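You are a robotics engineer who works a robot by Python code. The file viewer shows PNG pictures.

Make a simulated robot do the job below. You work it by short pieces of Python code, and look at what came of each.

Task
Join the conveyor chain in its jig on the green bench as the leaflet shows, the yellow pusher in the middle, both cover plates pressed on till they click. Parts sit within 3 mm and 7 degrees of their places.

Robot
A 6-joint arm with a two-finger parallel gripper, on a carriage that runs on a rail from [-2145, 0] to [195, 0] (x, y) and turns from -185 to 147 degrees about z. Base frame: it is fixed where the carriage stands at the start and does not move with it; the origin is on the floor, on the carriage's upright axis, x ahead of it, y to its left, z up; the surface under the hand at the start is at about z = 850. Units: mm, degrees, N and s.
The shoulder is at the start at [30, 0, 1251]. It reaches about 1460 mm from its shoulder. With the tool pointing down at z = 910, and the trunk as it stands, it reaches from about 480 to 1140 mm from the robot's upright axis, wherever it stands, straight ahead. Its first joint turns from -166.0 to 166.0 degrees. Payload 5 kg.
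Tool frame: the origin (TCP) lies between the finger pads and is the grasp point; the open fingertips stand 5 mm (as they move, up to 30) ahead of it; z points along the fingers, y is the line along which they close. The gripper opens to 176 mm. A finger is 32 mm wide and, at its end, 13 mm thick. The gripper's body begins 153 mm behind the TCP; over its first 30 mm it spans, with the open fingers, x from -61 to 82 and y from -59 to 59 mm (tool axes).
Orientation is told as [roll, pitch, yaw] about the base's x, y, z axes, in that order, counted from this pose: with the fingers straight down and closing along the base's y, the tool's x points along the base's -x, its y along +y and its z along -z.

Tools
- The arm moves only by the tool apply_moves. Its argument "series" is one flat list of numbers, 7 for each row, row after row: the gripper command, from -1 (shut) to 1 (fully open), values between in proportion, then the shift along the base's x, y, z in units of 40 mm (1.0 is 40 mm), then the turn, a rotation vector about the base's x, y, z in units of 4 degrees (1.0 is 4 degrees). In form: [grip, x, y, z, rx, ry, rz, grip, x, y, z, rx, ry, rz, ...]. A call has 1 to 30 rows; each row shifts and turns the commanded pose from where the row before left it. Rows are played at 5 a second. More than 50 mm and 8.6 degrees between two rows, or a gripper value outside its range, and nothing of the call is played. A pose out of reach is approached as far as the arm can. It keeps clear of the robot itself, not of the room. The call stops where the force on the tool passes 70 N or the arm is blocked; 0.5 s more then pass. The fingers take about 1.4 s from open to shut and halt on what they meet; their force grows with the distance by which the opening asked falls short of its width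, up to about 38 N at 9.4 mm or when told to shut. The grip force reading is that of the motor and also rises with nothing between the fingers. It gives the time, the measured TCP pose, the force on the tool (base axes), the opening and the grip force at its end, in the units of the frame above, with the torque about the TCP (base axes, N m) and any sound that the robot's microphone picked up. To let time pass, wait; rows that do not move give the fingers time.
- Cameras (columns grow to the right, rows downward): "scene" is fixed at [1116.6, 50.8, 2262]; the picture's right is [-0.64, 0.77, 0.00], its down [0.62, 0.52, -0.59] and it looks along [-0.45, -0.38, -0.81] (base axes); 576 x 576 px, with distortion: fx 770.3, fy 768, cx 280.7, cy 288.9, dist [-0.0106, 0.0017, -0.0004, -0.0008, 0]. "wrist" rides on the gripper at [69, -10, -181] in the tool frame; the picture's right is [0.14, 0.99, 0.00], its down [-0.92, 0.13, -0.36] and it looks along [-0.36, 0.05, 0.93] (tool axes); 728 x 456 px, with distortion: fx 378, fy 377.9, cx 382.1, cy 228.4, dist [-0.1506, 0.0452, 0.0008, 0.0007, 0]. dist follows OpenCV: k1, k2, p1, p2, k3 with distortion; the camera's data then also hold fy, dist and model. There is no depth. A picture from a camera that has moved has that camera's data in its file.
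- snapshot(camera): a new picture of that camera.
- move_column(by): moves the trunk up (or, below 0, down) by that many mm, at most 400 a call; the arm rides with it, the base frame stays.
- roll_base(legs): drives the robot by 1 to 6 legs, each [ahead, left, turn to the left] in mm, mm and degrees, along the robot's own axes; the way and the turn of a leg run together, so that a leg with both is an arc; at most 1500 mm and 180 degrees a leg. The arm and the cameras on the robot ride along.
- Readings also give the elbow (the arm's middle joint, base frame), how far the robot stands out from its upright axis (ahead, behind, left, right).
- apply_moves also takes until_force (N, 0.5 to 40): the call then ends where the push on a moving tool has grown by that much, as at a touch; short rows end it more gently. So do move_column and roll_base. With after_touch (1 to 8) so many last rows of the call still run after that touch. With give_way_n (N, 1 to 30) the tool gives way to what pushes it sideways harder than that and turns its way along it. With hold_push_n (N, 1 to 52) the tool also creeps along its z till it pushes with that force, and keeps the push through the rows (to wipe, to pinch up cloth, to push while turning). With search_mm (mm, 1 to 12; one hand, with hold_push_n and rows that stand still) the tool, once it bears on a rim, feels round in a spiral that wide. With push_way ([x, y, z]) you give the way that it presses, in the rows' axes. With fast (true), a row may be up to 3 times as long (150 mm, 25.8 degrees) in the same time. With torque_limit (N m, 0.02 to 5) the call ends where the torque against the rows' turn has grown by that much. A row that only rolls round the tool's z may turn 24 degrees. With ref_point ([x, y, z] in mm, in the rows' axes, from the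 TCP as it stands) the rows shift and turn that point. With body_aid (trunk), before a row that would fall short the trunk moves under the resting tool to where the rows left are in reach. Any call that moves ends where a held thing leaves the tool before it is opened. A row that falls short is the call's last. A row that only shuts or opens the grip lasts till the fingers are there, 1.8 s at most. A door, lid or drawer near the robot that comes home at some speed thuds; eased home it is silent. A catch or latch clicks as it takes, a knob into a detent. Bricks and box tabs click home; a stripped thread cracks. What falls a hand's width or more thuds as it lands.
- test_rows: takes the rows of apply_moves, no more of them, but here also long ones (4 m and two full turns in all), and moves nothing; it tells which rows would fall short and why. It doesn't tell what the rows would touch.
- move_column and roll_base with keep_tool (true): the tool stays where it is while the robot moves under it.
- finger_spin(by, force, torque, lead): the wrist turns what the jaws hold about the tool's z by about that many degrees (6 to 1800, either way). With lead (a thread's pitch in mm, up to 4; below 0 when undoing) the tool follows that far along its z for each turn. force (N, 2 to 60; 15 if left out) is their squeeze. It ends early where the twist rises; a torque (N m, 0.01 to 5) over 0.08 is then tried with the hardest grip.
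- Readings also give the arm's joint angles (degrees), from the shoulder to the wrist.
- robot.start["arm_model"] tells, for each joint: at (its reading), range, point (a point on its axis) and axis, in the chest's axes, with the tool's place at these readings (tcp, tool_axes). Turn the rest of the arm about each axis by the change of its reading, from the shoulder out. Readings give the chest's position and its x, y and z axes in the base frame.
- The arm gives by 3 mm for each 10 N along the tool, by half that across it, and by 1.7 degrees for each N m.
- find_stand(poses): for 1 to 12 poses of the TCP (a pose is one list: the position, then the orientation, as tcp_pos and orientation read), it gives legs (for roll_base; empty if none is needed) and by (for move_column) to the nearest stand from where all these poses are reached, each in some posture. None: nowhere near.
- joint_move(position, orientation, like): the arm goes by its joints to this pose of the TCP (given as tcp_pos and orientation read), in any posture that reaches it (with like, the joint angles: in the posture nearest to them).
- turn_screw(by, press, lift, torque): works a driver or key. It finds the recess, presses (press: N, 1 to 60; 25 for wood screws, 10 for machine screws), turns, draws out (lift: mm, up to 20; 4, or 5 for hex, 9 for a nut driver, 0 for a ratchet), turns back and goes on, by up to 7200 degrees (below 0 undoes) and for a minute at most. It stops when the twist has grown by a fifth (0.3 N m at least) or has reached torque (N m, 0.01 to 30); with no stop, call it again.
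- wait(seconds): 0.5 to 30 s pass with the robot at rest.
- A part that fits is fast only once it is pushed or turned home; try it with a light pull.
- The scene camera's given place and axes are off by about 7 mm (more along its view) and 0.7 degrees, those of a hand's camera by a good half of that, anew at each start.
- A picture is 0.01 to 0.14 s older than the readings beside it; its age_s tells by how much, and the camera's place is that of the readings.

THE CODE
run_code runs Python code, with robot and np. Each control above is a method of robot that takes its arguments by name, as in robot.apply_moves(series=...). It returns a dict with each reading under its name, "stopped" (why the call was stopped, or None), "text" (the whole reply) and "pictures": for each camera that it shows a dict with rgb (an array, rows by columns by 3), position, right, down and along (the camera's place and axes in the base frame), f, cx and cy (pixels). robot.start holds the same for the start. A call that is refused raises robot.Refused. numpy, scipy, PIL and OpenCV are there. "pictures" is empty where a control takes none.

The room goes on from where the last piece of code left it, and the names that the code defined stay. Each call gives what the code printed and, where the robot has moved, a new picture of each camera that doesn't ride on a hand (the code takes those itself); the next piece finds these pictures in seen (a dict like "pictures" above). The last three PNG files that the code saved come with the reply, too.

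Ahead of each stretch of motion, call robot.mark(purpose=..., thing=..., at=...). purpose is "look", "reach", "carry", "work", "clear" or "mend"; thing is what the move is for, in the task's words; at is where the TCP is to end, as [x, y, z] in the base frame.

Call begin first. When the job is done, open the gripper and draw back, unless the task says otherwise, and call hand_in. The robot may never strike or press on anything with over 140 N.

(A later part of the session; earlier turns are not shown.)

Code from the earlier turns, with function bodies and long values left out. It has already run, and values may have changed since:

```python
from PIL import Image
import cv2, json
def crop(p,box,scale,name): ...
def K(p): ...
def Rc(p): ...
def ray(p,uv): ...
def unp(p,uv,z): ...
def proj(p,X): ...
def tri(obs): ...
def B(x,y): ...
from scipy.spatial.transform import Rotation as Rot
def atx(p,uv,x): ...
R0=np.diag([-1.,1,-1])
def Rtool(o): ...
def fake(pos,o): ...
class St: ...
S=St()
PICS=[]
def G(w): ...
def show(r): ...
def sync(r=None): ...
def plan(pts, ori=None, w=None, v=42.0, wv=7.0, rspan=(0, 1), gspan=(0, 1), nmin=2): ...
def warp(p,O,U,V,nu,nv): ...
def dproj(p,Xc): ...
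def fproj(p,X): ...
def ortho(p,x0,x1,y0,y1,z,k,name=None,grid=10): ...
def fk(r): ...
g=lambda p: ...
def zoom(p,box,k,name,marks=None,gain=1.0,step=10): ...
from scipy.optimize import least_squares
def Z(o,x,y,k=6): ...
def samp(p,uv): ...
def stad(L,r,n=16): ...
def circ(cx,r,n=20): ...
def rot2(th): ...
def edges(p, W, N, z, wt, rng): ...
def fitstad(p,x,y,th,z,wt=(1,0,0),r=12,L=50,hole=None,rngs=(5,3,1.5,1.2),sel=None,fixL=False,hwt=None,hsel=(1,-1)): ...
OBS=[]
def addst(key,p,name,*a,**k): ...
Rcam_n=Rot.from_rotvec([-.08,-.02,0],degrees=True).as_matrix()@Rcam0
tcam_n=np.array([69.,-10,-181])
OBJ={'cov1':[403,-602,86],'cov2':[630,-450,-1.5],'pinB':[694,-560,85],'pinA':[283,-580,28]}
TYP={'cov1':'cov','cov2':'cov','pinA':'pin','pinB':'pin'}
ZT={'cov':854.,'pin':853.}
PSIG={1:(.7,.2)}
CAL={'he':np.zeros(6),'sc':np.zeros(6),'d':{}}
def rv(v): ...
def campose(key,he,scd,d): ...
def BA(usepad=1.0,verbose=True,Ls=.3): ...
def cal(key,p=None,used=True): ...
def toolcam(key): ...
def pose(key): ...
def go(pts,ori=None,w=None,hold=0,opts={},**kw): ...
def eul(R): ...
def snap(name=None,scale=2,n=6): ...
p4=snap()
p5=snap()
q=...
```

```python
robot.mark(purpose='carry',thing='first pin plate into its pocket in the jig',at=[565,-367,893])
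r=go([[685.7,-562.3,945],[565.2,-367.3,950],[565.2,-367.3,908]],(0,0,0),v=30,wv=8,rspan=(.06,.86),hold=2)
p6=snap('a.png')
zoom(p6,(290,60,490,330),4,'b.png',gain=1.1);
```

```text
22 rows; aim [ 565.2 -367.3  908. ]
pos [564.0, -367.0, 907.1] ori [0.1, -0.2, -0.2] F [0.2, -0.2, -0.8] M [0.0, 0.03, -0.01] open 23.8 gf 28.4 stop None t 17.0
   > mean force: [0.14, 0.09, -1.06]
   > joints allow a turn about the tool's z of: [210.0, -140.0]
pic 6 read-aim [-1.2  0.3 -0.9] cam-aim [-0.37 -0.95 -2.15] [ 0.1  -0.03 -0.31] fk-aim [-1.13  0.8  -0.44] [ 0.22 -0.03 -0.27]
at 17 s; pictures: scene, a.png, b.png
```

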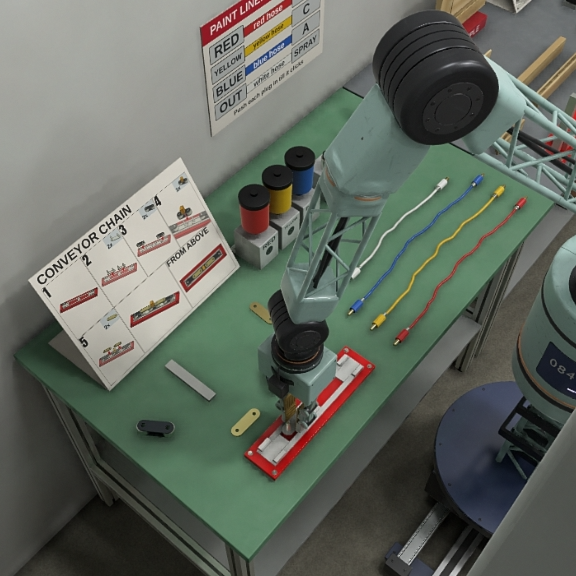

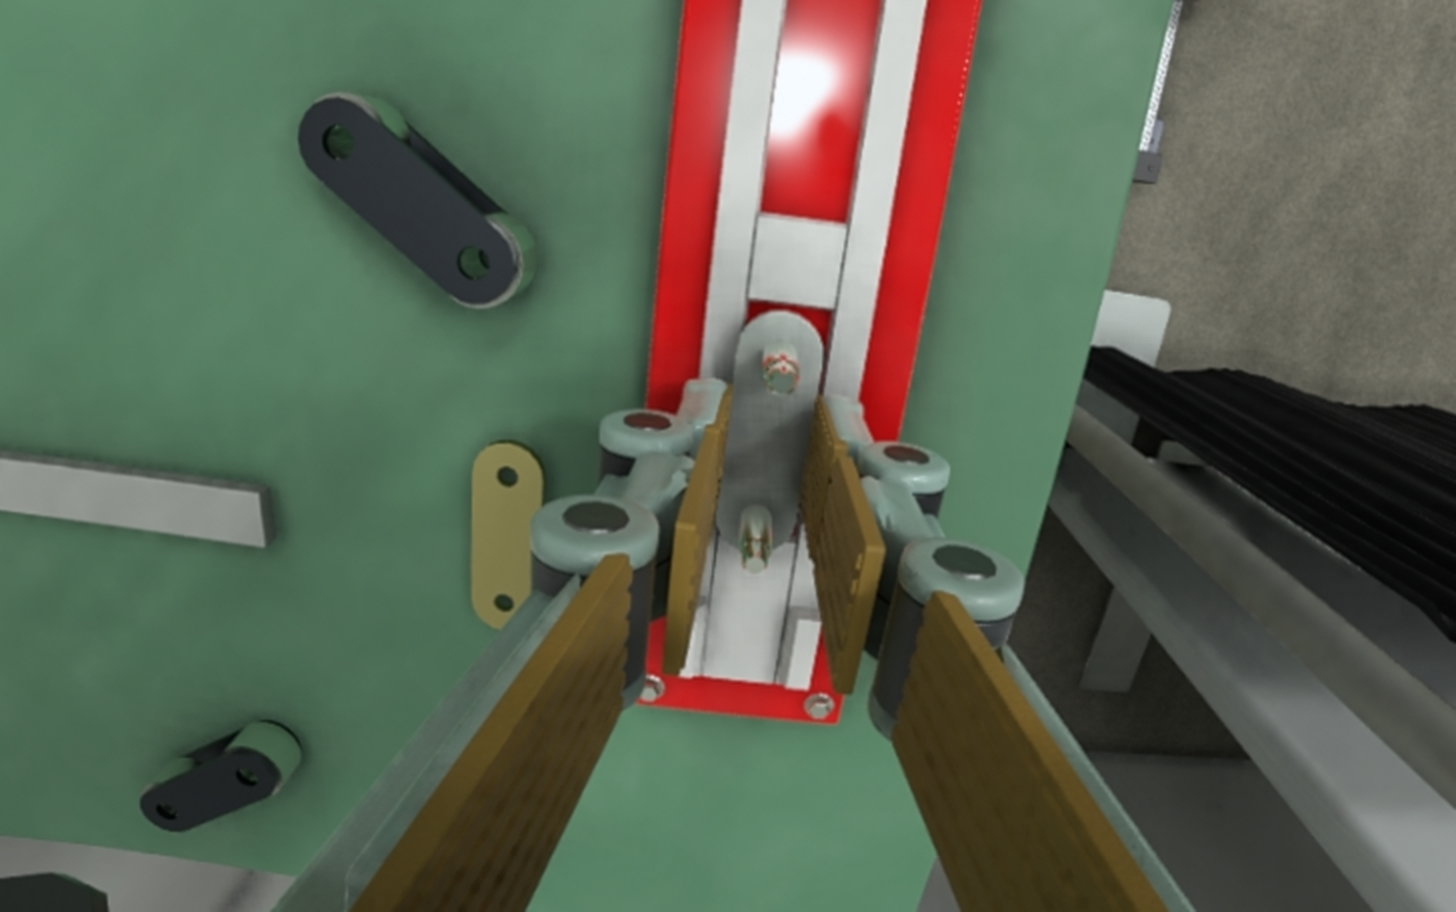

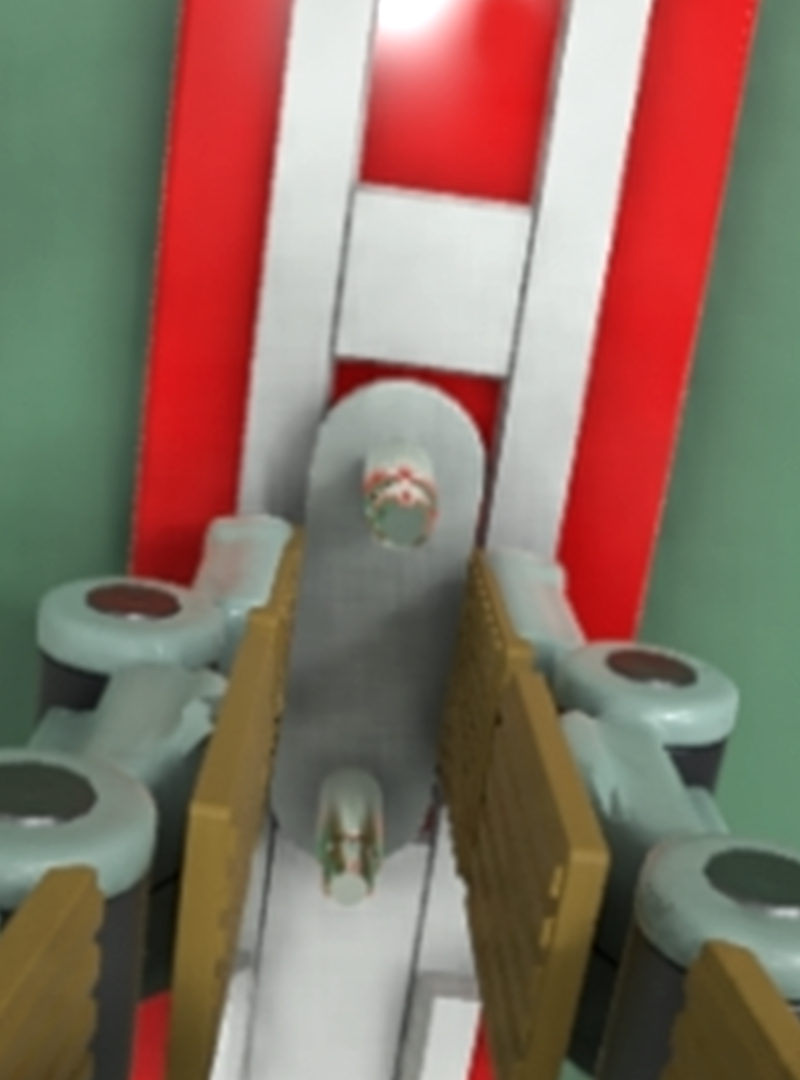

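```python
PSIG.update({k:(.9,.15) for k in range(2,200)})
TYP.update(in1='in',in2='in',push='in');ZT['in']=872.
WK=(1,-2,1)
def cen(p,a,b,z):
    A=unp(p,a,z);Bq=unp(p,b,z);d=Bq-A;return [*(A+Bq)[:2]/2,np.degrees(np.arctan2(d[1],d[0]))]
q=cal('s');OBJ['in1']=cen(q,B(598,414),B(619,496),872);OBJ['in2']=cen(q,B(191,665),B(91,660),872);OBJ['push']=cen(q,B(796,271),B(705,258),872)
WD=(0,-1,0)
UU={}
for k,names in [('s',['in1','in2','push']),(0,['in1','push']),(1,['in1','in2','push']),(3,['in1']),(4,['in1']),(6,['in1','in2'])]:
    UU[k]=np.vstack([addst(k,cal(k),n,*OBJ[n],ZT['in'],wt=WD,rngs=(4,2.5,1.5,1.2),sel=lambda P:np.abs(P[:,0])>14) for n in names])
UU[6]=np.r_[UU[6],addst(6,cal(6),'cov2',*OBJ['cov2'],ZT['cov'],hole=3.4,sel=lambda P:(P[:,1]<3)|(P[:,0]<-20))]
BA()
zoom(p6,(40,30,320,430),3,'b.png',UU[6])
ortho(cal(6),450,690,-415,-320,868,6,'a.png',10);
print(fitstad(toolcam(6),-1.8,0,0,25,wt=(0,1,0),rngs=(1.5,1.5,1,1),sel=lambda P:(P[:,0]>30)|(np.abs(P[:,0])<14),fixL=True)['q'])
```

```text
s in1 [ 510.68 -479.29   53.28   51.41   11.47    3.  ] 0.14 43
s in2 [ 750.45 -580.26  -54.     47.89   12.73    3.  ] 0.09 41
s push [ 370.94 -497.8   -61.16   46.97   13.03    3.  ] 0.08 43
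0 in1 [ 511.63 -478.42   52.09   49.93   12.68    3.  ] 0.06 41
0 push [ 371.72 -496.88  -60.39   47.59   13.16    3.  ] 0.06 43
1 in1 [ 510.83 -478.53   53.08   50.19   11.51    3.  ] 0.1 42
1 in2 [ 751.23 -580.11  -52.85   49.58   12.34    3.  ] 0.1 42
1 push [ 370.97 -497.35  -60.13   48.93   11.99    3.  ] 0.11 30
3 in1 [ 510.19 -479.53   53.39   47.73   13.55    3.  ] 0.17 42
4 in1 [ 510.32 -478.62   53.11   49.98   13.96    3.  ] 0.1 32
6 in1 [ 513.52 -478.14   53.63   50.72   12.09    3.  ] 0.1 42
6 in2 [ 750.16 -579.06  -52.54   48.42   12.4     3.  ] 0.14 18
6 cov2 [ 625.43 -451.16   -1.46   49.93   12.07    3.55] 0.02 81
  res s in2- [ 0.52 -0.69]
  res s push- [ 0.61 -0.07]
  res s push+ [-0.62  0.  ]
  res 0 push+ [-0.73  0.31]
  res 1 in2- [-0.71  0.22]
  res 3 in1- [-0.5   0.42]
  res 3 in1+ [ 0.88 -2.34]
  res 6 cov2- [-1.    0.08]
  res 6 cov2+ [-1.16 -0.84]
he [ 3.58 -0.52  1.58  0.08  0.15  0.18] +- [0.88 0.27 3.87 0.06 0.09 0.05]
sc [-4.84  7.23  9.35 -0.37  0.15  0.06] +- [4.07 5.26 5.54 0.21 0.17 0.09]
L [49.64] +- [0.11]
('d', 0) [ 0.03  0.38  0.2   0.07 -0.03 -0.01] +- [0.49 0.51 0.5  0.08 0.07 0.06]
('d', 1) [ 0.73 -0.47  0.11  0.2   0.06 -0.09] +- [0.63 0.63 0.54 0.14 0.11 0.07]
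('d', 3) [ 0.27  0.18  0.41  0.05 -0.12 -0.07] +- [0.56 0.57 0.54 0.13 0.1  0.08]
('d', 4) [-0.04 -0.18  0.05  0.12 -0.08  0.02] +- [0.57 0.56 0.53 0.14 0.11 0.08]
('d', 6) [-2.03 -0.53 -2.15 -0.12 -0.98  0.35] +- [0.69 0.79 0.73 0.15 0.18 0.1 ]
('o', 'cov1') [ 396.74 -601.84   85.78] +- [0.6  0.56 0.24]
('o', 'cov2') [ 622.89 -452.18   -1.62] +- [0.58 0.7  0.15]
('o', 'pinB') [ 685.87 -561.01   84.73] +- [0.58 0.68 0.16]
('o', 'pinA') [ 277.25 -579.43   27.61] +- [0.69 0.57 0.29]
('o', 'in1') [ 510.94 -477.44   53.42] +- [0.57 0.63 0.15]
('o', 'in2') [ 750.17 -579.36  -52.25] +- [0.72 0.76 0.36]
('o', 'push') [ 370.96 -495.96  -60.38] +- [0.64 0.62 0.34]
('z', 'cov') [857.16] +- [3.98]
('z', 'pin') [855.77] +- [3.98]
('z', 'in') [872.26] +- [3.98]
('p', 'tip42') [15.43 20.59 24.08] +- [0.3  0.35 4.54]
('p', 'tip176') [15.78 87.   -1.19] +- [0.26 0.98 4.37]
cost 145.2443935959034
[ 0.72  0.2  -0.82 50.   11.71  3.  ]
at 17 s; pictures: b.png, a.png
```

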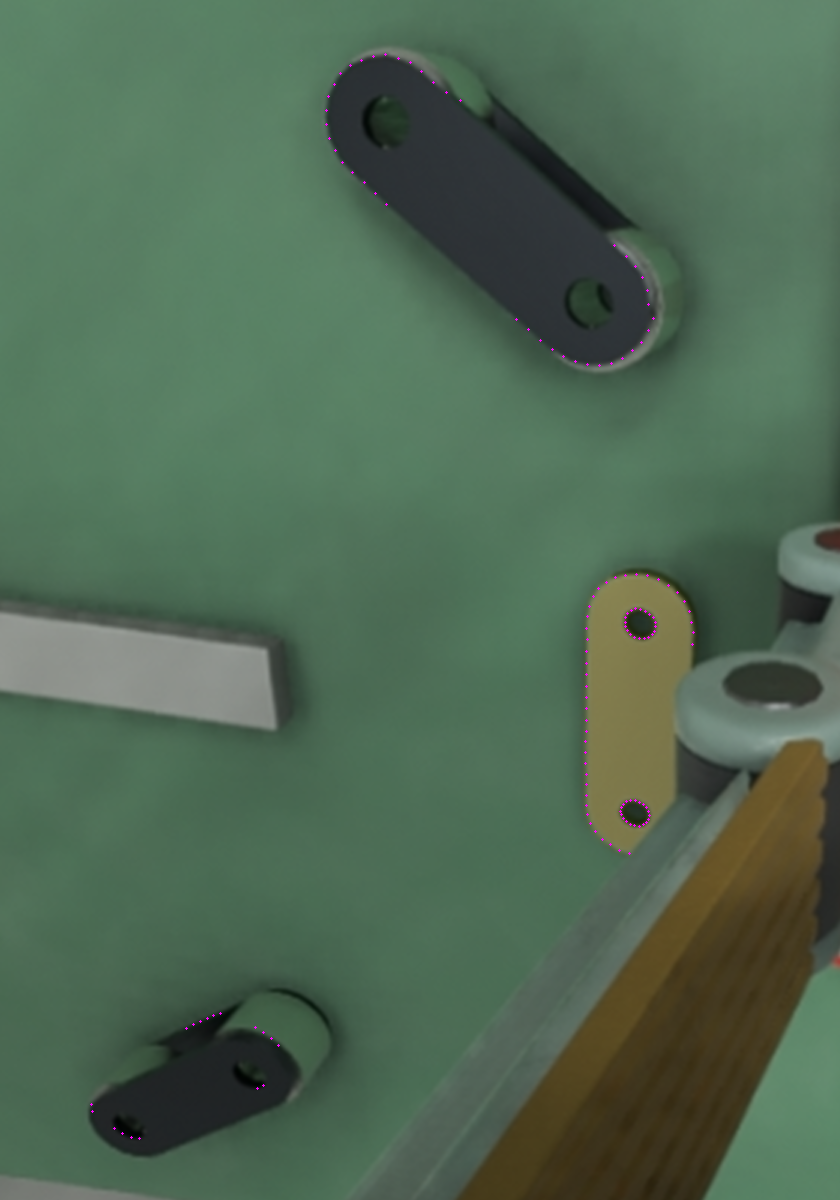

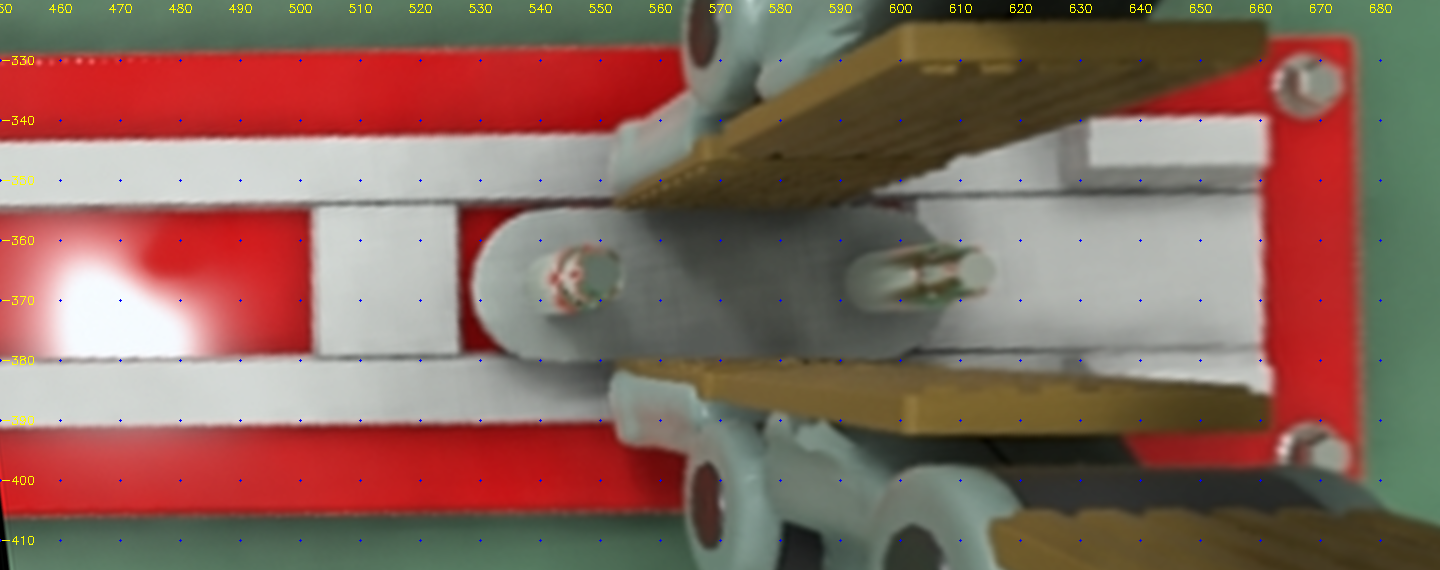

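```python
OBS[:]=[o for o in OBS if TYP.get(o[1][:-1])!='in']
LINKS={k:OBJ.pop(k) for k in ('in1','in2','push')};ZT.pop('in')
def setpose(p):
    if 'read' in p:
        p.setdefault('aim',p['tcp'].copy())
        p['tcp']=(p['read']+p['ci'])/2;p['ori']=(p['rori']+eul(Rc(p)@Rcam_n.T))/2
    else:
        p['read']=p['tcp'].copy();p['rori']=p['ori'].copy();p['ci']=p['position']-Rc(p)@Rcam_n.T@tcam_n;setpose(p)
for p in PICS: setpose(p)
CAL['d']={};PSIG.clear();PSIG.update({k:(.6,.08) for k in range(0,300)});PSIG[1]=(.8,.2)
# jig edges: (name of the measure, axis, sign, from, to, score sign)
JD={'hw':24.5,'mid':12.,'far':88.,'end':145.}
def jigpts(segs,D):
    P=[];N=[];T=[]
    for n,sg,a,b in segs:
        for t in np.arange(a,b,2.):
            if n=='hw': P.append([t,sg*D[n]]);N.append([0,sg])
            else: P.append([sg*D[n],t]);N.append([sg*(-1 if n=='far' else 1),0])
            T.append((n,sg))
    return np.array(P),np.array(N,float),T
def jigedges(p,J,z,segs,rng=2.,flip=1,wt=(0,1,0)):
    P,N,T=jigpts(segs,JD);R=rot2(J[2])
    E,U,ok=edges(p,P@R.T+J[:2],N@R.T,z,wt,rng)
    l=(E-J[:2])@R;out=[]
    for n,sg,a,b in segs:
        ax=1 if n=='hw' else 0
        m=np.array([t==(n,sg) for t in T])&ok&(l[:,1-ax]>=a-.5)&(l[:,1-ax]<b)
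        if m.sum()<3: print('   none',n,sg);continue
        v=np.median(l[m,ax]);c=np.zeros(2);c[ax]=v;c[1-ax]=l[m,1-ax].mean()
        out.append((n,sg,fproj(p,np.r_[R@c+J[:2],z])[0],c,np.median(np.abs(l[m,ax]-v))))
    return out
BA(verbose=False,Ls=.05);print(CAL,ZT)
J=np.array([516.5,-366.5,0.])
full=[('hw',sg,a,a+30) for sg in (1,-1) for a in (-100,-60,-20,20,60)]+[(n,sg,-8,8) for n in('mid','far','end') for sg in (1,-1)]
seg6=[('hw',sg,a,a+25) for sg in (1,-1) for a in (-60,-30,0)]+[('mid',1,-8,8),('mid',-1,-8,8),('end',1,-8,8)]
for k,sg in (('s',full),(0,[s_ for s_ in full if s_[2]<20 and not(s_[0] in('far','end') and s_[1]==1)]),(6,seg6)):
    print(k)
    for o in jigedges(cal(k),J,868,sg,rng=3.5): print('  ',o[0],o[1],o[3],round(o[4],2))
im=np.vstack([ortho(toolcam(k),-50,50,-20,20,25,12,None,5) for k in (5,6)]);Image.fromarray(im).save('a.png')
```

```text
cost 23.131318470584667
{'he': array([ 3.8 , -0.49,  1.82,  0.11,  0.28,  0.2 ]), 'sc': array([-0.21,  8.89,  7.99, -0.38,  0.32,  0.08]), 'd': {0: array([-0.17,  0.06,  0.18,  0.01, -0.03,  0.02]), 1: array([-0.39,  0.11,  0.31,  0.03,  0.07, -0.  ]), 3: array([ 0.11, -0.76,  0.06, -0.  , -0.05,  0.01]), 4: array([ 0.22,  0.57, -0.4 , -0.01, -0.01, -0.02]), 6: array([ 0.06, -0.04, -0.07,  0.  ,  0.01,  0.01])}} {'cov': np.float64(855.1129292222058), 'pin': np.float64(854.0533305881006)}
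s
   hw 1 [-86.   25.3] 0.1
   hw 1 [-46.   25.4] 0.1
   hw 1 [-6.  25.3] 0.1
   hw 1 [34.  25.4] 0.1
   hw 1 [74.  25.4] 0.0
   hw -1 [-86.  -23.4] 0.1
   hw -1 [-46.  -23.5] 0.1
   hw -1 [ -6.  -23.5] 0.1
   hw -1 [ 34.  -23.5] 0.1
   hw -1 [ 74.  -23.5] 0.1
   mid 1 [11.35 -1.  ] 0.05
   mid -1 [-12.9  -1. ] 0.05
   far 1 [87. -1.] 0.1
   far -1 [-88.65  -1.  ] 0.15
   end 1 [144.4  -1. ] 0.1
   end -1 [-146.05   -1.  ] 0.15
0
   hw 1 [-86.   23.9] 0.1
   hw 1 [-46.   23.9] 0.0
   hw 1 [-6.  23.9] 0.1
   hw -1 [-86. -25.] 0.1
   hw -1 [-46.  -24.9] 0.1
   hw -1 [ -6.  -24.8] 0.1
   mid 1 [10.1 -1. ] 0.0
   mid -1 [-14.2  -1. ] 0.1
   far -1 [-90.1  -1. ] 0.1
   end -1 [-147.5   -1. ] 0.1
6
   hw 1 [-48.   24.8] 0.0
   hw 1 [-18.   24.8] 0.1
   hw 1 [12.  24.8] 0.0
   hw -1 [-48.  -23.3] 0.0
   hw -1 [-18.  -23.4] 0.0
   hw -1 [ 12.  -23.4] 0.0
   mid 1 [ 9.9 -1. ] 0.05
   mid -1 [-14.5  -1. ] 0.0
   end 1 [142.75  -1.  ] 0.15
at 17 s; pictures: a.png
```

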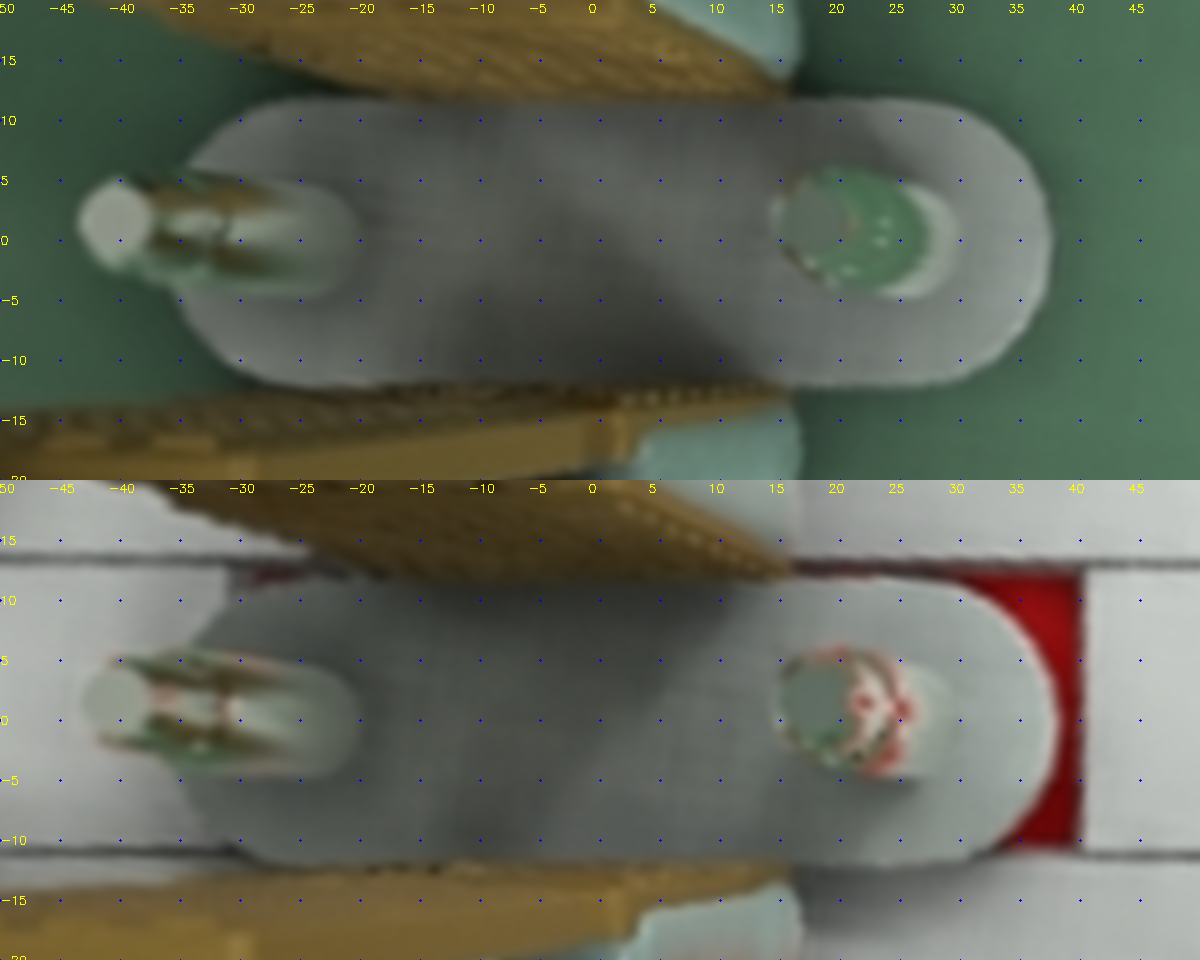

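```python
J=np.array([514.3,-365.75,0.]);ZJ=867.
JD.update(hw=24.15,mid=12.2,far=87.8,end=145.3)
_snap=snap
def snap(*a,**k):
    p=_snap(*a,**k);setpose(p);return p
def locate(key,segs,rng=2.5,verbose=False):
    # pose of the picture refined against the jig's edges
    ob=jigedges(cal(key,used=False),J,ZJ,segs,rng=rng)
    def res(d):
        CAL['d'][key]=d;q=cal(key);e=[]
        for n,sg,uv,_,_ in ob:
            l=(unp(q,uv,ZJ)[:2]-J[:2])@rot2(J[2]);e.append((l[1 if n=='hw' else 0]-sg*JD[n])/.12)
        return np.r_[e,d[:2]/3,d[2]/.7,d[3:5]/.08,d[5]/.5]
    o=least_squares(res,np.zeros(6),loss='soft_l1',diff_step=None);e=res(o.x)
    if verbose: print([(a[0],a[1],round(b*.12,2)) for a,b in zip(ob,e)])
    p=PICS[key];R=rv(o.x[3:])@Rtool(p['ori']);t=p['tcp']+o.x[:3]
    print('TCP',t,'ori',eul(R),'d',o.x,'true-aim',t-p['aim'],'maxres',np.abs(e[:-6]).max()*.12);return t,R
t,R=locate(6,seg6,verbose=True)
H=np.array([.8,-.1,25.7]);c=t+R@H;print(c)
dxy=J[:2]+[50,0]-c[:2];print(dxy)
r=go(S.pos+[*dxy,-7.5],(0,0,-eul(R)[2]),v=4,hold=2)
p7=snap();t,R=locate(7,seg6,verbose=True);c=t+R@H;print(c,J[:2]+[50,0]-c[:2])
ortho(toolcam(7),-50,50,-20,20,25.7,12,'a.png',5);
```

```text
[('hw', 1, np.float64(-0.04)), ('hw', 1, np.float64(-0.02)), ('hw', 1, np.float64(0.0)), ('hw', -1, np.float64(0.06)), ('hw', -1, np.float64(-0.01)), ('hw', -1, np.float64(0.01)), ('mid', 1, np.float64(0.0)), ('mid', -1, np.float64(-0.04)), ('end', 1, np.float64(0.04))]
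TCP [ 564.52 -367.61  905.95] ori [ 0.1  -0.08 -0.21] d [ 0.11  0.01 -0.53  0.    0.03  0.04] true-aim [-0.68 -0.31 -2.05] maxres 0.0642436569543392
[ 563.76 -367.66  880.24]
[0.54 1.91]
4 rows; aim [ 565.74 -365.39  900.5 ]
pos [564.5, -365.5, 899.6] ori [0.2, -0.2, 0.3] F [0.0, -1.0, -0.1] M [0.0, -0.03, 0.01] open 23.8 gf 28.5 stop None t 17.9
   > mean force: [0.14, 0.09, -0.89]
   > joints allow a turn about the tool's z of: [210.0, -140.0]
pic 7 read-aim [-1.24 -0.11 -0.9 ] cam-aim [-0.13  0.31 -1.03] [ 0.1  -0.05  0.17] fk-aim [-0.79  0.89  1.12] [ 0.16 -0.11  0.23]
[('hw', 1, np.float64(-0.07)), ('hw', 1, np.float64(-0.03)), ('hw', 1, np.float64(0.02)), ('hw', -1, np.float64(0.08)), ('hw', -1, np.float64(0.03)), ('hw', -1, np.float64(-0.02)), ('mid', 1, np.float64(-0.03)), ('mid', -1, np.float64(-0.0)), ('end', 1, np.float64(0.04))]
TCP [ 564.38 -365.97  899.26] ori [ 0.15 -0.08  0.33] d [-0.67 -0.68 -0.28  0.    0.04  0.09] true-aim [-1.36 -0.58 -1.24] maxres 0.0768321831812031
[ 563.62 -366.    873.56] [0.68 0.25]
at 18 s; pictures: scene, a.png
```

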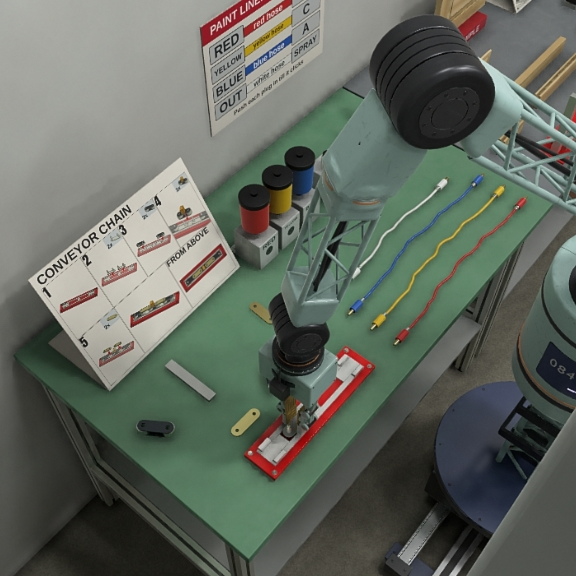

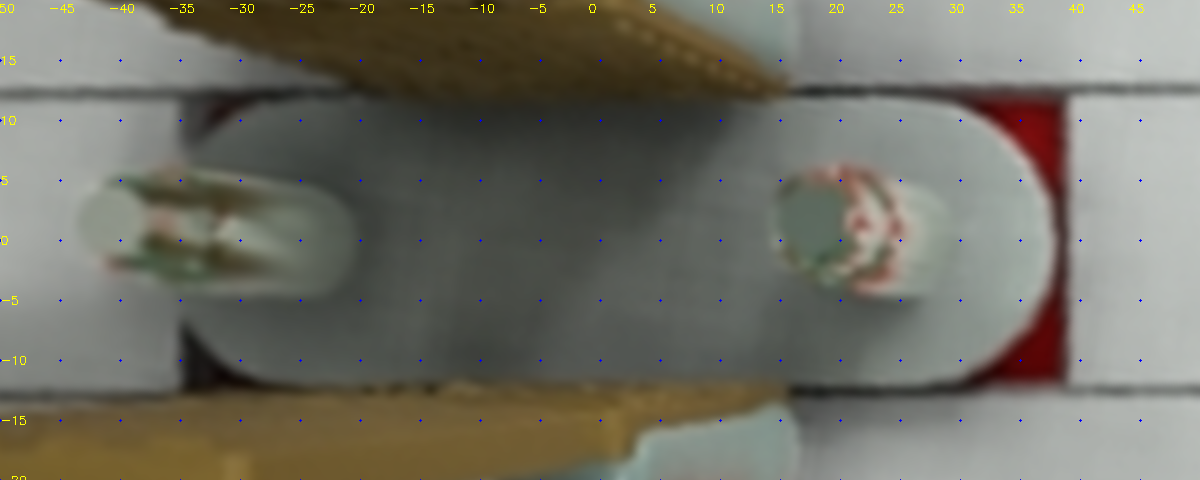

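```python
r=go([S.pos+[.6,.2,-2],S.pos+[.6,.2,-8]],(0,0,eul(S.R)[2]-.2),v=1.2,rspan=(0,.3),opts=dict(until_force=3))
p8=snap();t,R=locate(8,seg6,verbose=True);c=t+R@H;print(c,J[:2]+[50,0]-c[:2])
ortho(toolcam(8),-50,50,-20,20,25.7,12,'a.png',5);
```

```text
9 rows; aim [ 566.34 -365.19  894.2 ]
pos [566.2, -365.4, 894.2] ori [0.2, -0.2, 0.3] F [0.5, 0.3, -0.8] M [0.03, 0.01, -0.03] open 23.8 gf 29.2 stop stopped in row 8: the force on the tool changed by as much as was asked; the commanded pose now lies on the row's line, as far along as the tool got t 20.0
   > joints allow a turn about the tool's z of: [210.0, -140.0]
   > stopped in row 8: the force on the tool changed by as much as was asked; the commanded pose now lies on the row's line, as far along as the tool got
pic 8 read-aim [-0.14 -0.21 -0.  ] cam-aim [ 0.95 -0.55 -0.14] [ 0.16 -0.11  0.21] fk-aim [-1.22  0.78  2.04] [ 0.23 -0.03  0.13]
[('hw', 1, np.float64(-0.06)), ('hw', 1, np.float64(-0.07)), ('hw', 1, np.float64(0.03)), ('hw', -1, np.float64(0.07)), ('hw', -1, np.float64(0.07)), ('hw', -1, np.float64(-0.03)), ('mid', 1, np.float64(0.05)), ('mid', -1, np.float64(-0.08)), ('end', 1, np.float64(0.03))]
TCP [ 565.29 -365.61  893.94] ori [ 0.18 -0.12  0.26] d [-1.46 -0.04 -0.19  0.    0.03  0.  ] true-aim [-1.05 -0.42 -0.26] maxres 0.082496575486676
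[ 564.54 -365.63  868.24] [-0.24 -0.12]
at 20 s; pictures: scene, a.png
```

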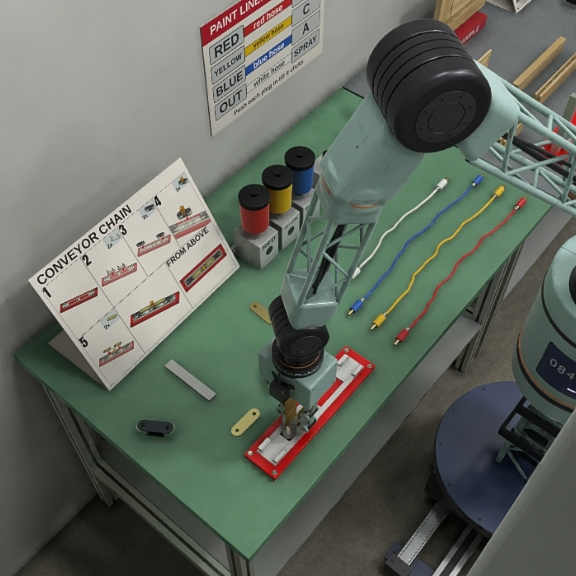

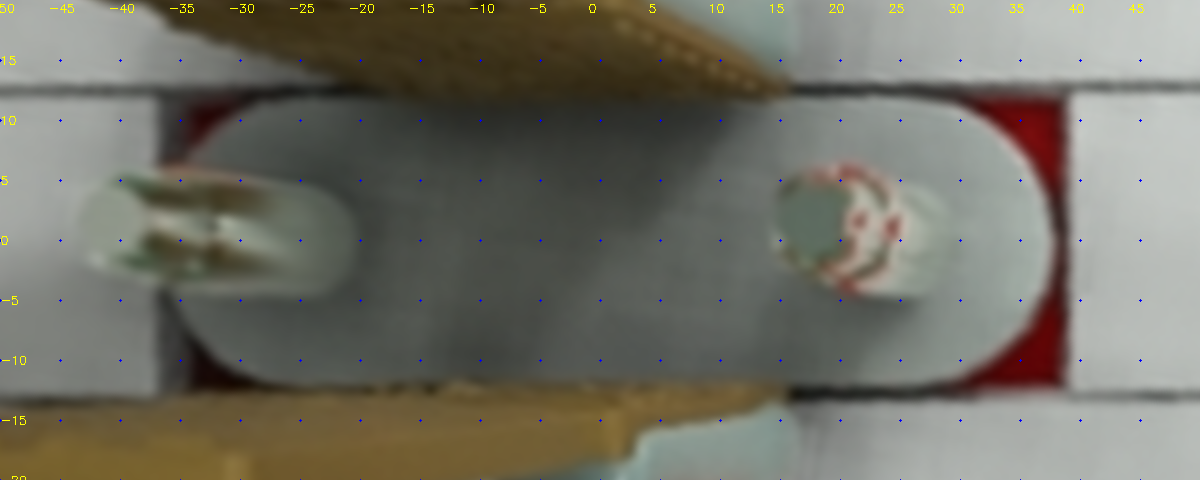

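```python
robot.mark(purpose='clear',thing='first pin plate',at=[566,-365,932])
r=go(S.pos,w=36,gspan=(0,.5),hold=1)
r=go(S.pos+[0,0,38],v=20,hold=2)
p9=snap('a.png');t,R=locate(9,seg6+[('far',1,-11,-6),('hw',1,60,85),('hw',-1,60,85)][:0])
ortho(cal(9),490,630,-400,-330,865,10,'b.png',5);
for a,b in (((254,196),(284,400)),((278,177),(285,341)),((300,157),(288,268))): print(tri([(cal('s'),a),(cal(0),b)]))
print(unp(cal(0),[(329,270),(320,343),(319,402)],1040))
```

```text
3 rows; aim [ 566.34 -365.19  894.2 ]
pos [566.2, -365.3, 894.7] ori [0.1, -0.2, 0.3] F [-0.4, 0.4, 1.2] M [-0.02, 0.0, 0.02] open 36.1 gf 0.0 stop None t 20.9
   > mean force: [-0.03, 0.49, 1.34]
   > joints allow a turn about the tool's z of: [210.0, -140.0]
4 rows; aim [ 566.34 -365.19  932.2 ]
pos [565.6, -366.7, 932.7] ori [0.2, -0.2, 0.3] F [-0.2, 0.6, 0.3] M [0.01, 0.03, 0.04] open 36.1 gf 0.1 stop None t 21.9
   > mean force: [-0.08, 0.06, 0.81]
   > joints allow a turn about the tool's z of: [200.0, -140.0]
pic 9 read-aim [-0.74 -1.51  0.5 ] cam-aim [-0.53 -0.88  0.65] [ 0.18 -0.01  0.23] fk-aim [-0.97 -0.69  1.3 ] [ 0.17 -0.11  0.23]
TCP [ 564.96 -366.8   931.62] ori [ 0.19 -0.09  0.22] d [-0.74 -0.41 -1.16 -0.    0.02 -0.04] true-aim [-1.38 -1.61 -0.58] maxres 0.0473201837403181
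(array([ 274.  , -726.36, 1047.19]), [array([0.09, 0.06]), array([-0.22,  0.08])])
(array([ 196.29, -725.5 , 1046.65]), [array([-0.44, -0.29]), array([ 1.18, -0.38])])
(array([ 117.58, -725.84, 1048.27]), [array([-0.03, -0.02]), array([ 0.09, -0.03])])
[[ 118.89 -691.38 1040.  ]
 [ 199.31 -693.93 1040.  ]
 [ 278.   -690.25 1040.  ]]
at 22 s; pictures: scene, a.png, b.png
```

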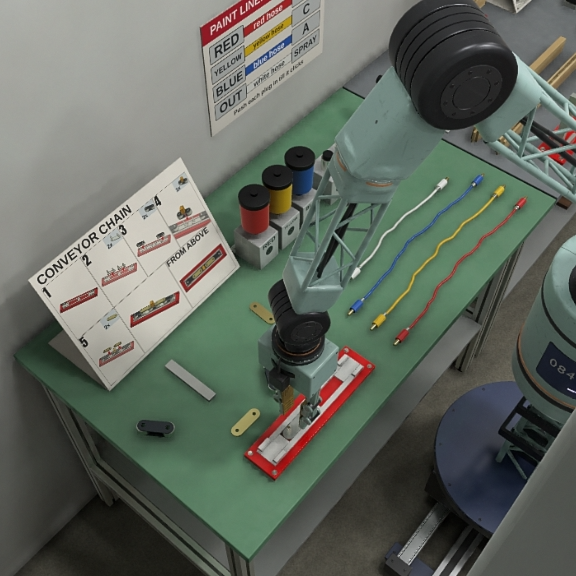

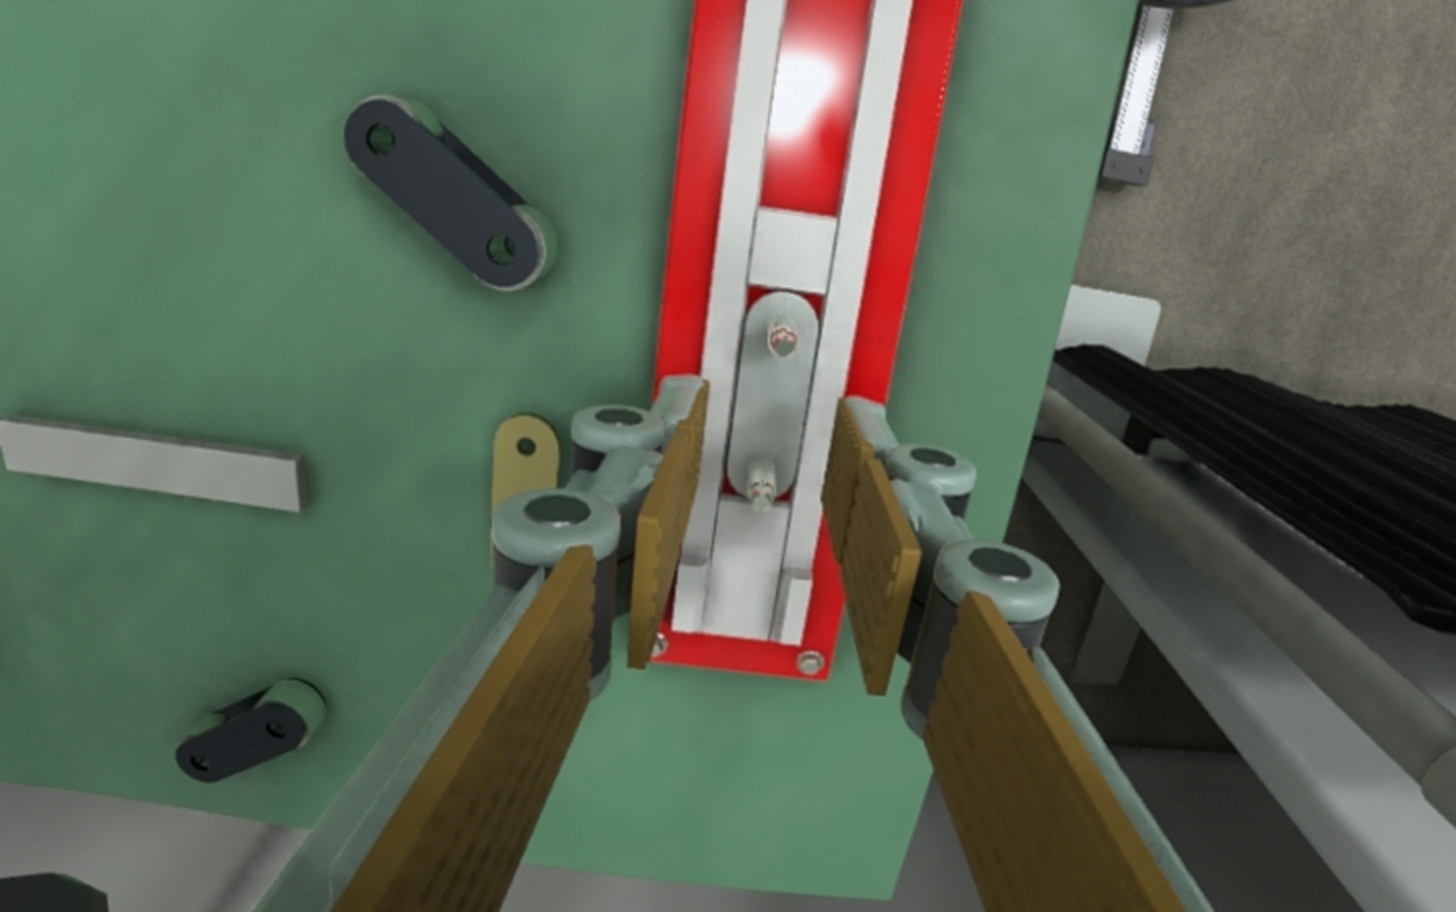

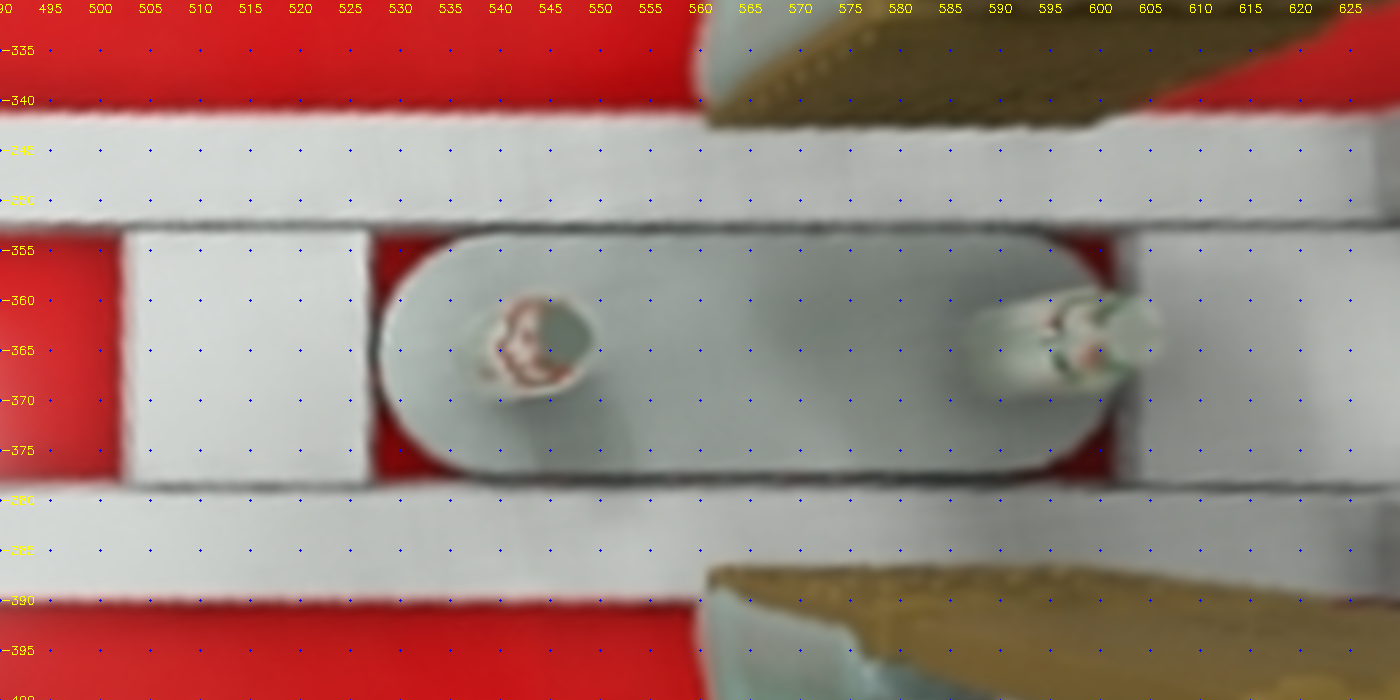

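```python
print(OBJ)
x,y,th=OBJ['pinA']
robot.mark(purpose='reach',thing='second pin plate of the chain',at=[round(x),round(y),881])
r=go([S.pos+[-20,-15,30],[x+.5,y+.5,965],[x+.5,y+.5,905]],(0,0,th),hold=2,rspan=(0,.85))
p10=snap('a.png')
f=fitstad(toolcam(10),0,0,0,50,wt=(.5,0,.5));print(f['q'],f['mad'])
```

```text
{'cov1': array([ 395.76, -602.24,   85.81]), 'cov2': array([ 622.44, -452.08,   -1.63]), 'pinB': array([ 685.59, -561.07,   84.73]), 'pinA': array([ 275.93, -579.87,   27.65])}
15 rows; aim [ 276.43 -579.37  905.  ]
pos [276.1, -577.2, 904.1] ori [-0.1, -0.2, 27.6] F [-0.6, -0.2, -0.6] M [-0.02, -0.01, 0.03] open 36.1 gf 0.1 stop None t 24.9
   > mean force: [0.15, 0.13, -0.11]
   > joints allow a turn about the tool's z of: [270.0, -80.0]
pic 10 read-aim [-0.33  2.17 -0.9 ] cam-aim [-0.96  2.56 -0.04] [-0.13 -0.07 27.63] fk-aim [-2.38  2.9   1.52] [-0.1  -0.05 27.61]
[-1.3  -2.37 -0.04 49.54 12.01  3.  ] 0.08001760031912486
at 25 s; pictures: scene, a.png
```

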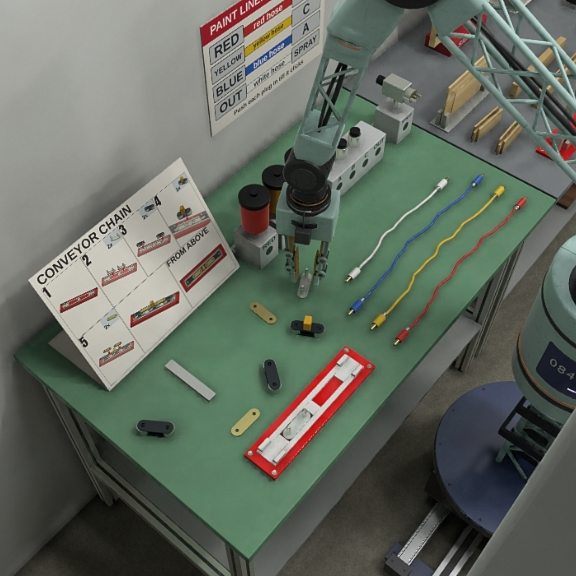

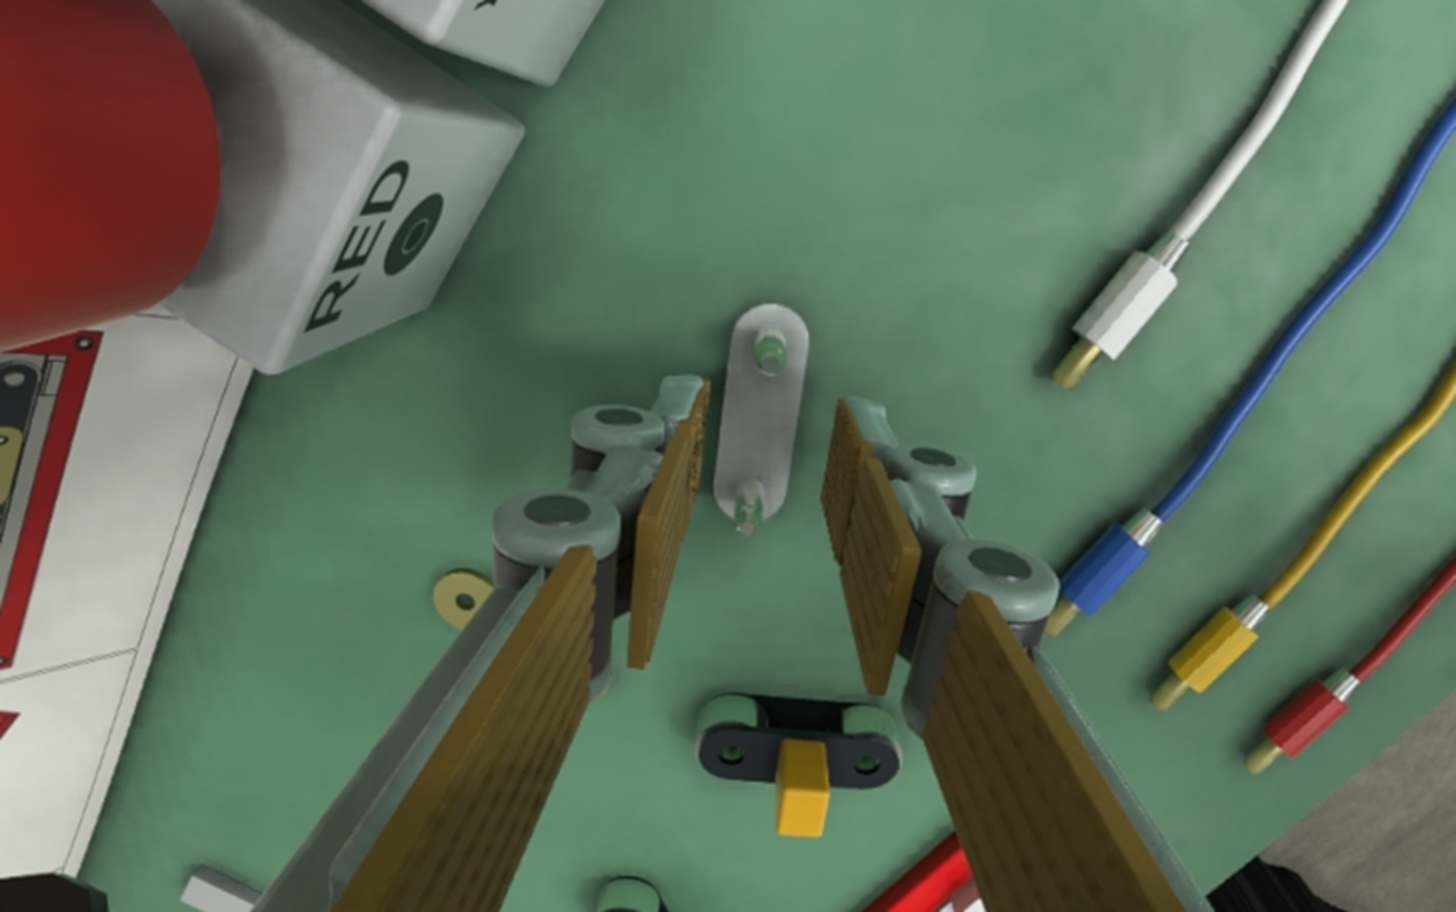

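```python
xy=(S.pos+S.R@[-1.3,-2.4,0])[:2]
r=go([[*xy,895],[*xy,884]],v=15)
r=go([*xy,877],v=1.2,opts=dict(until_force=3))
r=go(S.pos+[0,0,0.6],w=16,gspan=(0,.5),hold=2)
p11=snap()
f=fitstad(toolcam(11),0,0,0,25.7,wt=(.5,0,.5),sel=lambda P:np.abs(P[:,0])>18);print(f['q'],f['mad'])
ortho(toolcam(11),-50,50,-20,20,25.7,12,'a.png',5);
```

```text
2 rows; aim [ 278.7  -580.89  884.  ]
pos [276.5, -578.4, 884.1] ori [0.0, -0.1, 27.6] F [0.1, -0.6, -0.3] M [-0.03, 0.03, 0.06] open 36.1 gf 0.2 stop None t 25.8
   > joints allow a turn about the tool's z of: [270.0, -80.0]
8 rows; aim [ 278.7  -580.89  879.9 ]
pos [279.4, -580.3, 879.9] ori [-0.1, -0.1, 27.6] F [-0.7, -0.6, -0.2] M [0.04, 0.0, 0.0] open 36.1 gf 0.1 stop stopped in row 7: the force on the tool changed by as much as was asked; the commanded pose now lies on the row's line, as far along as the tool got t 27.7
   > joints allow a turn about the tool's z of: [270.0, -80.0]
   > stopped in row 7: the force on the tool changed by as much as was asked; the commanded pose now lies on the row's line, as far along as the tool got
4 rows; aim [ 278.7  -580.89  880.5 ]
pos [279.5, -580.3, 879.8] ori [-0.1, -0.1, 27.6] F [-0.1, -0.7, 0.0] M [-0.03, 0.01, -0.01] open 23.9 gf 29.3 stop None t 29.0
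   > mean force: [-0.05, 0.11, -0.59]
   > joints allow a turn about the tool's z of: [270.0, -80.0]
pic 11 read-aim [ 0.8   0.59 -0.7 ] cam-aim [-0.2  -0.11 -1.68] [-0.22  0.04 27.64] fk-aim [-0.96  0.99  0.26] [-0.1  -0.03 27.61]
[ 0.3  -0.07  0.03 49.83 12.04  3.  ] 0.07626059515159334
at 29 s; pictures: scene, a.png
```

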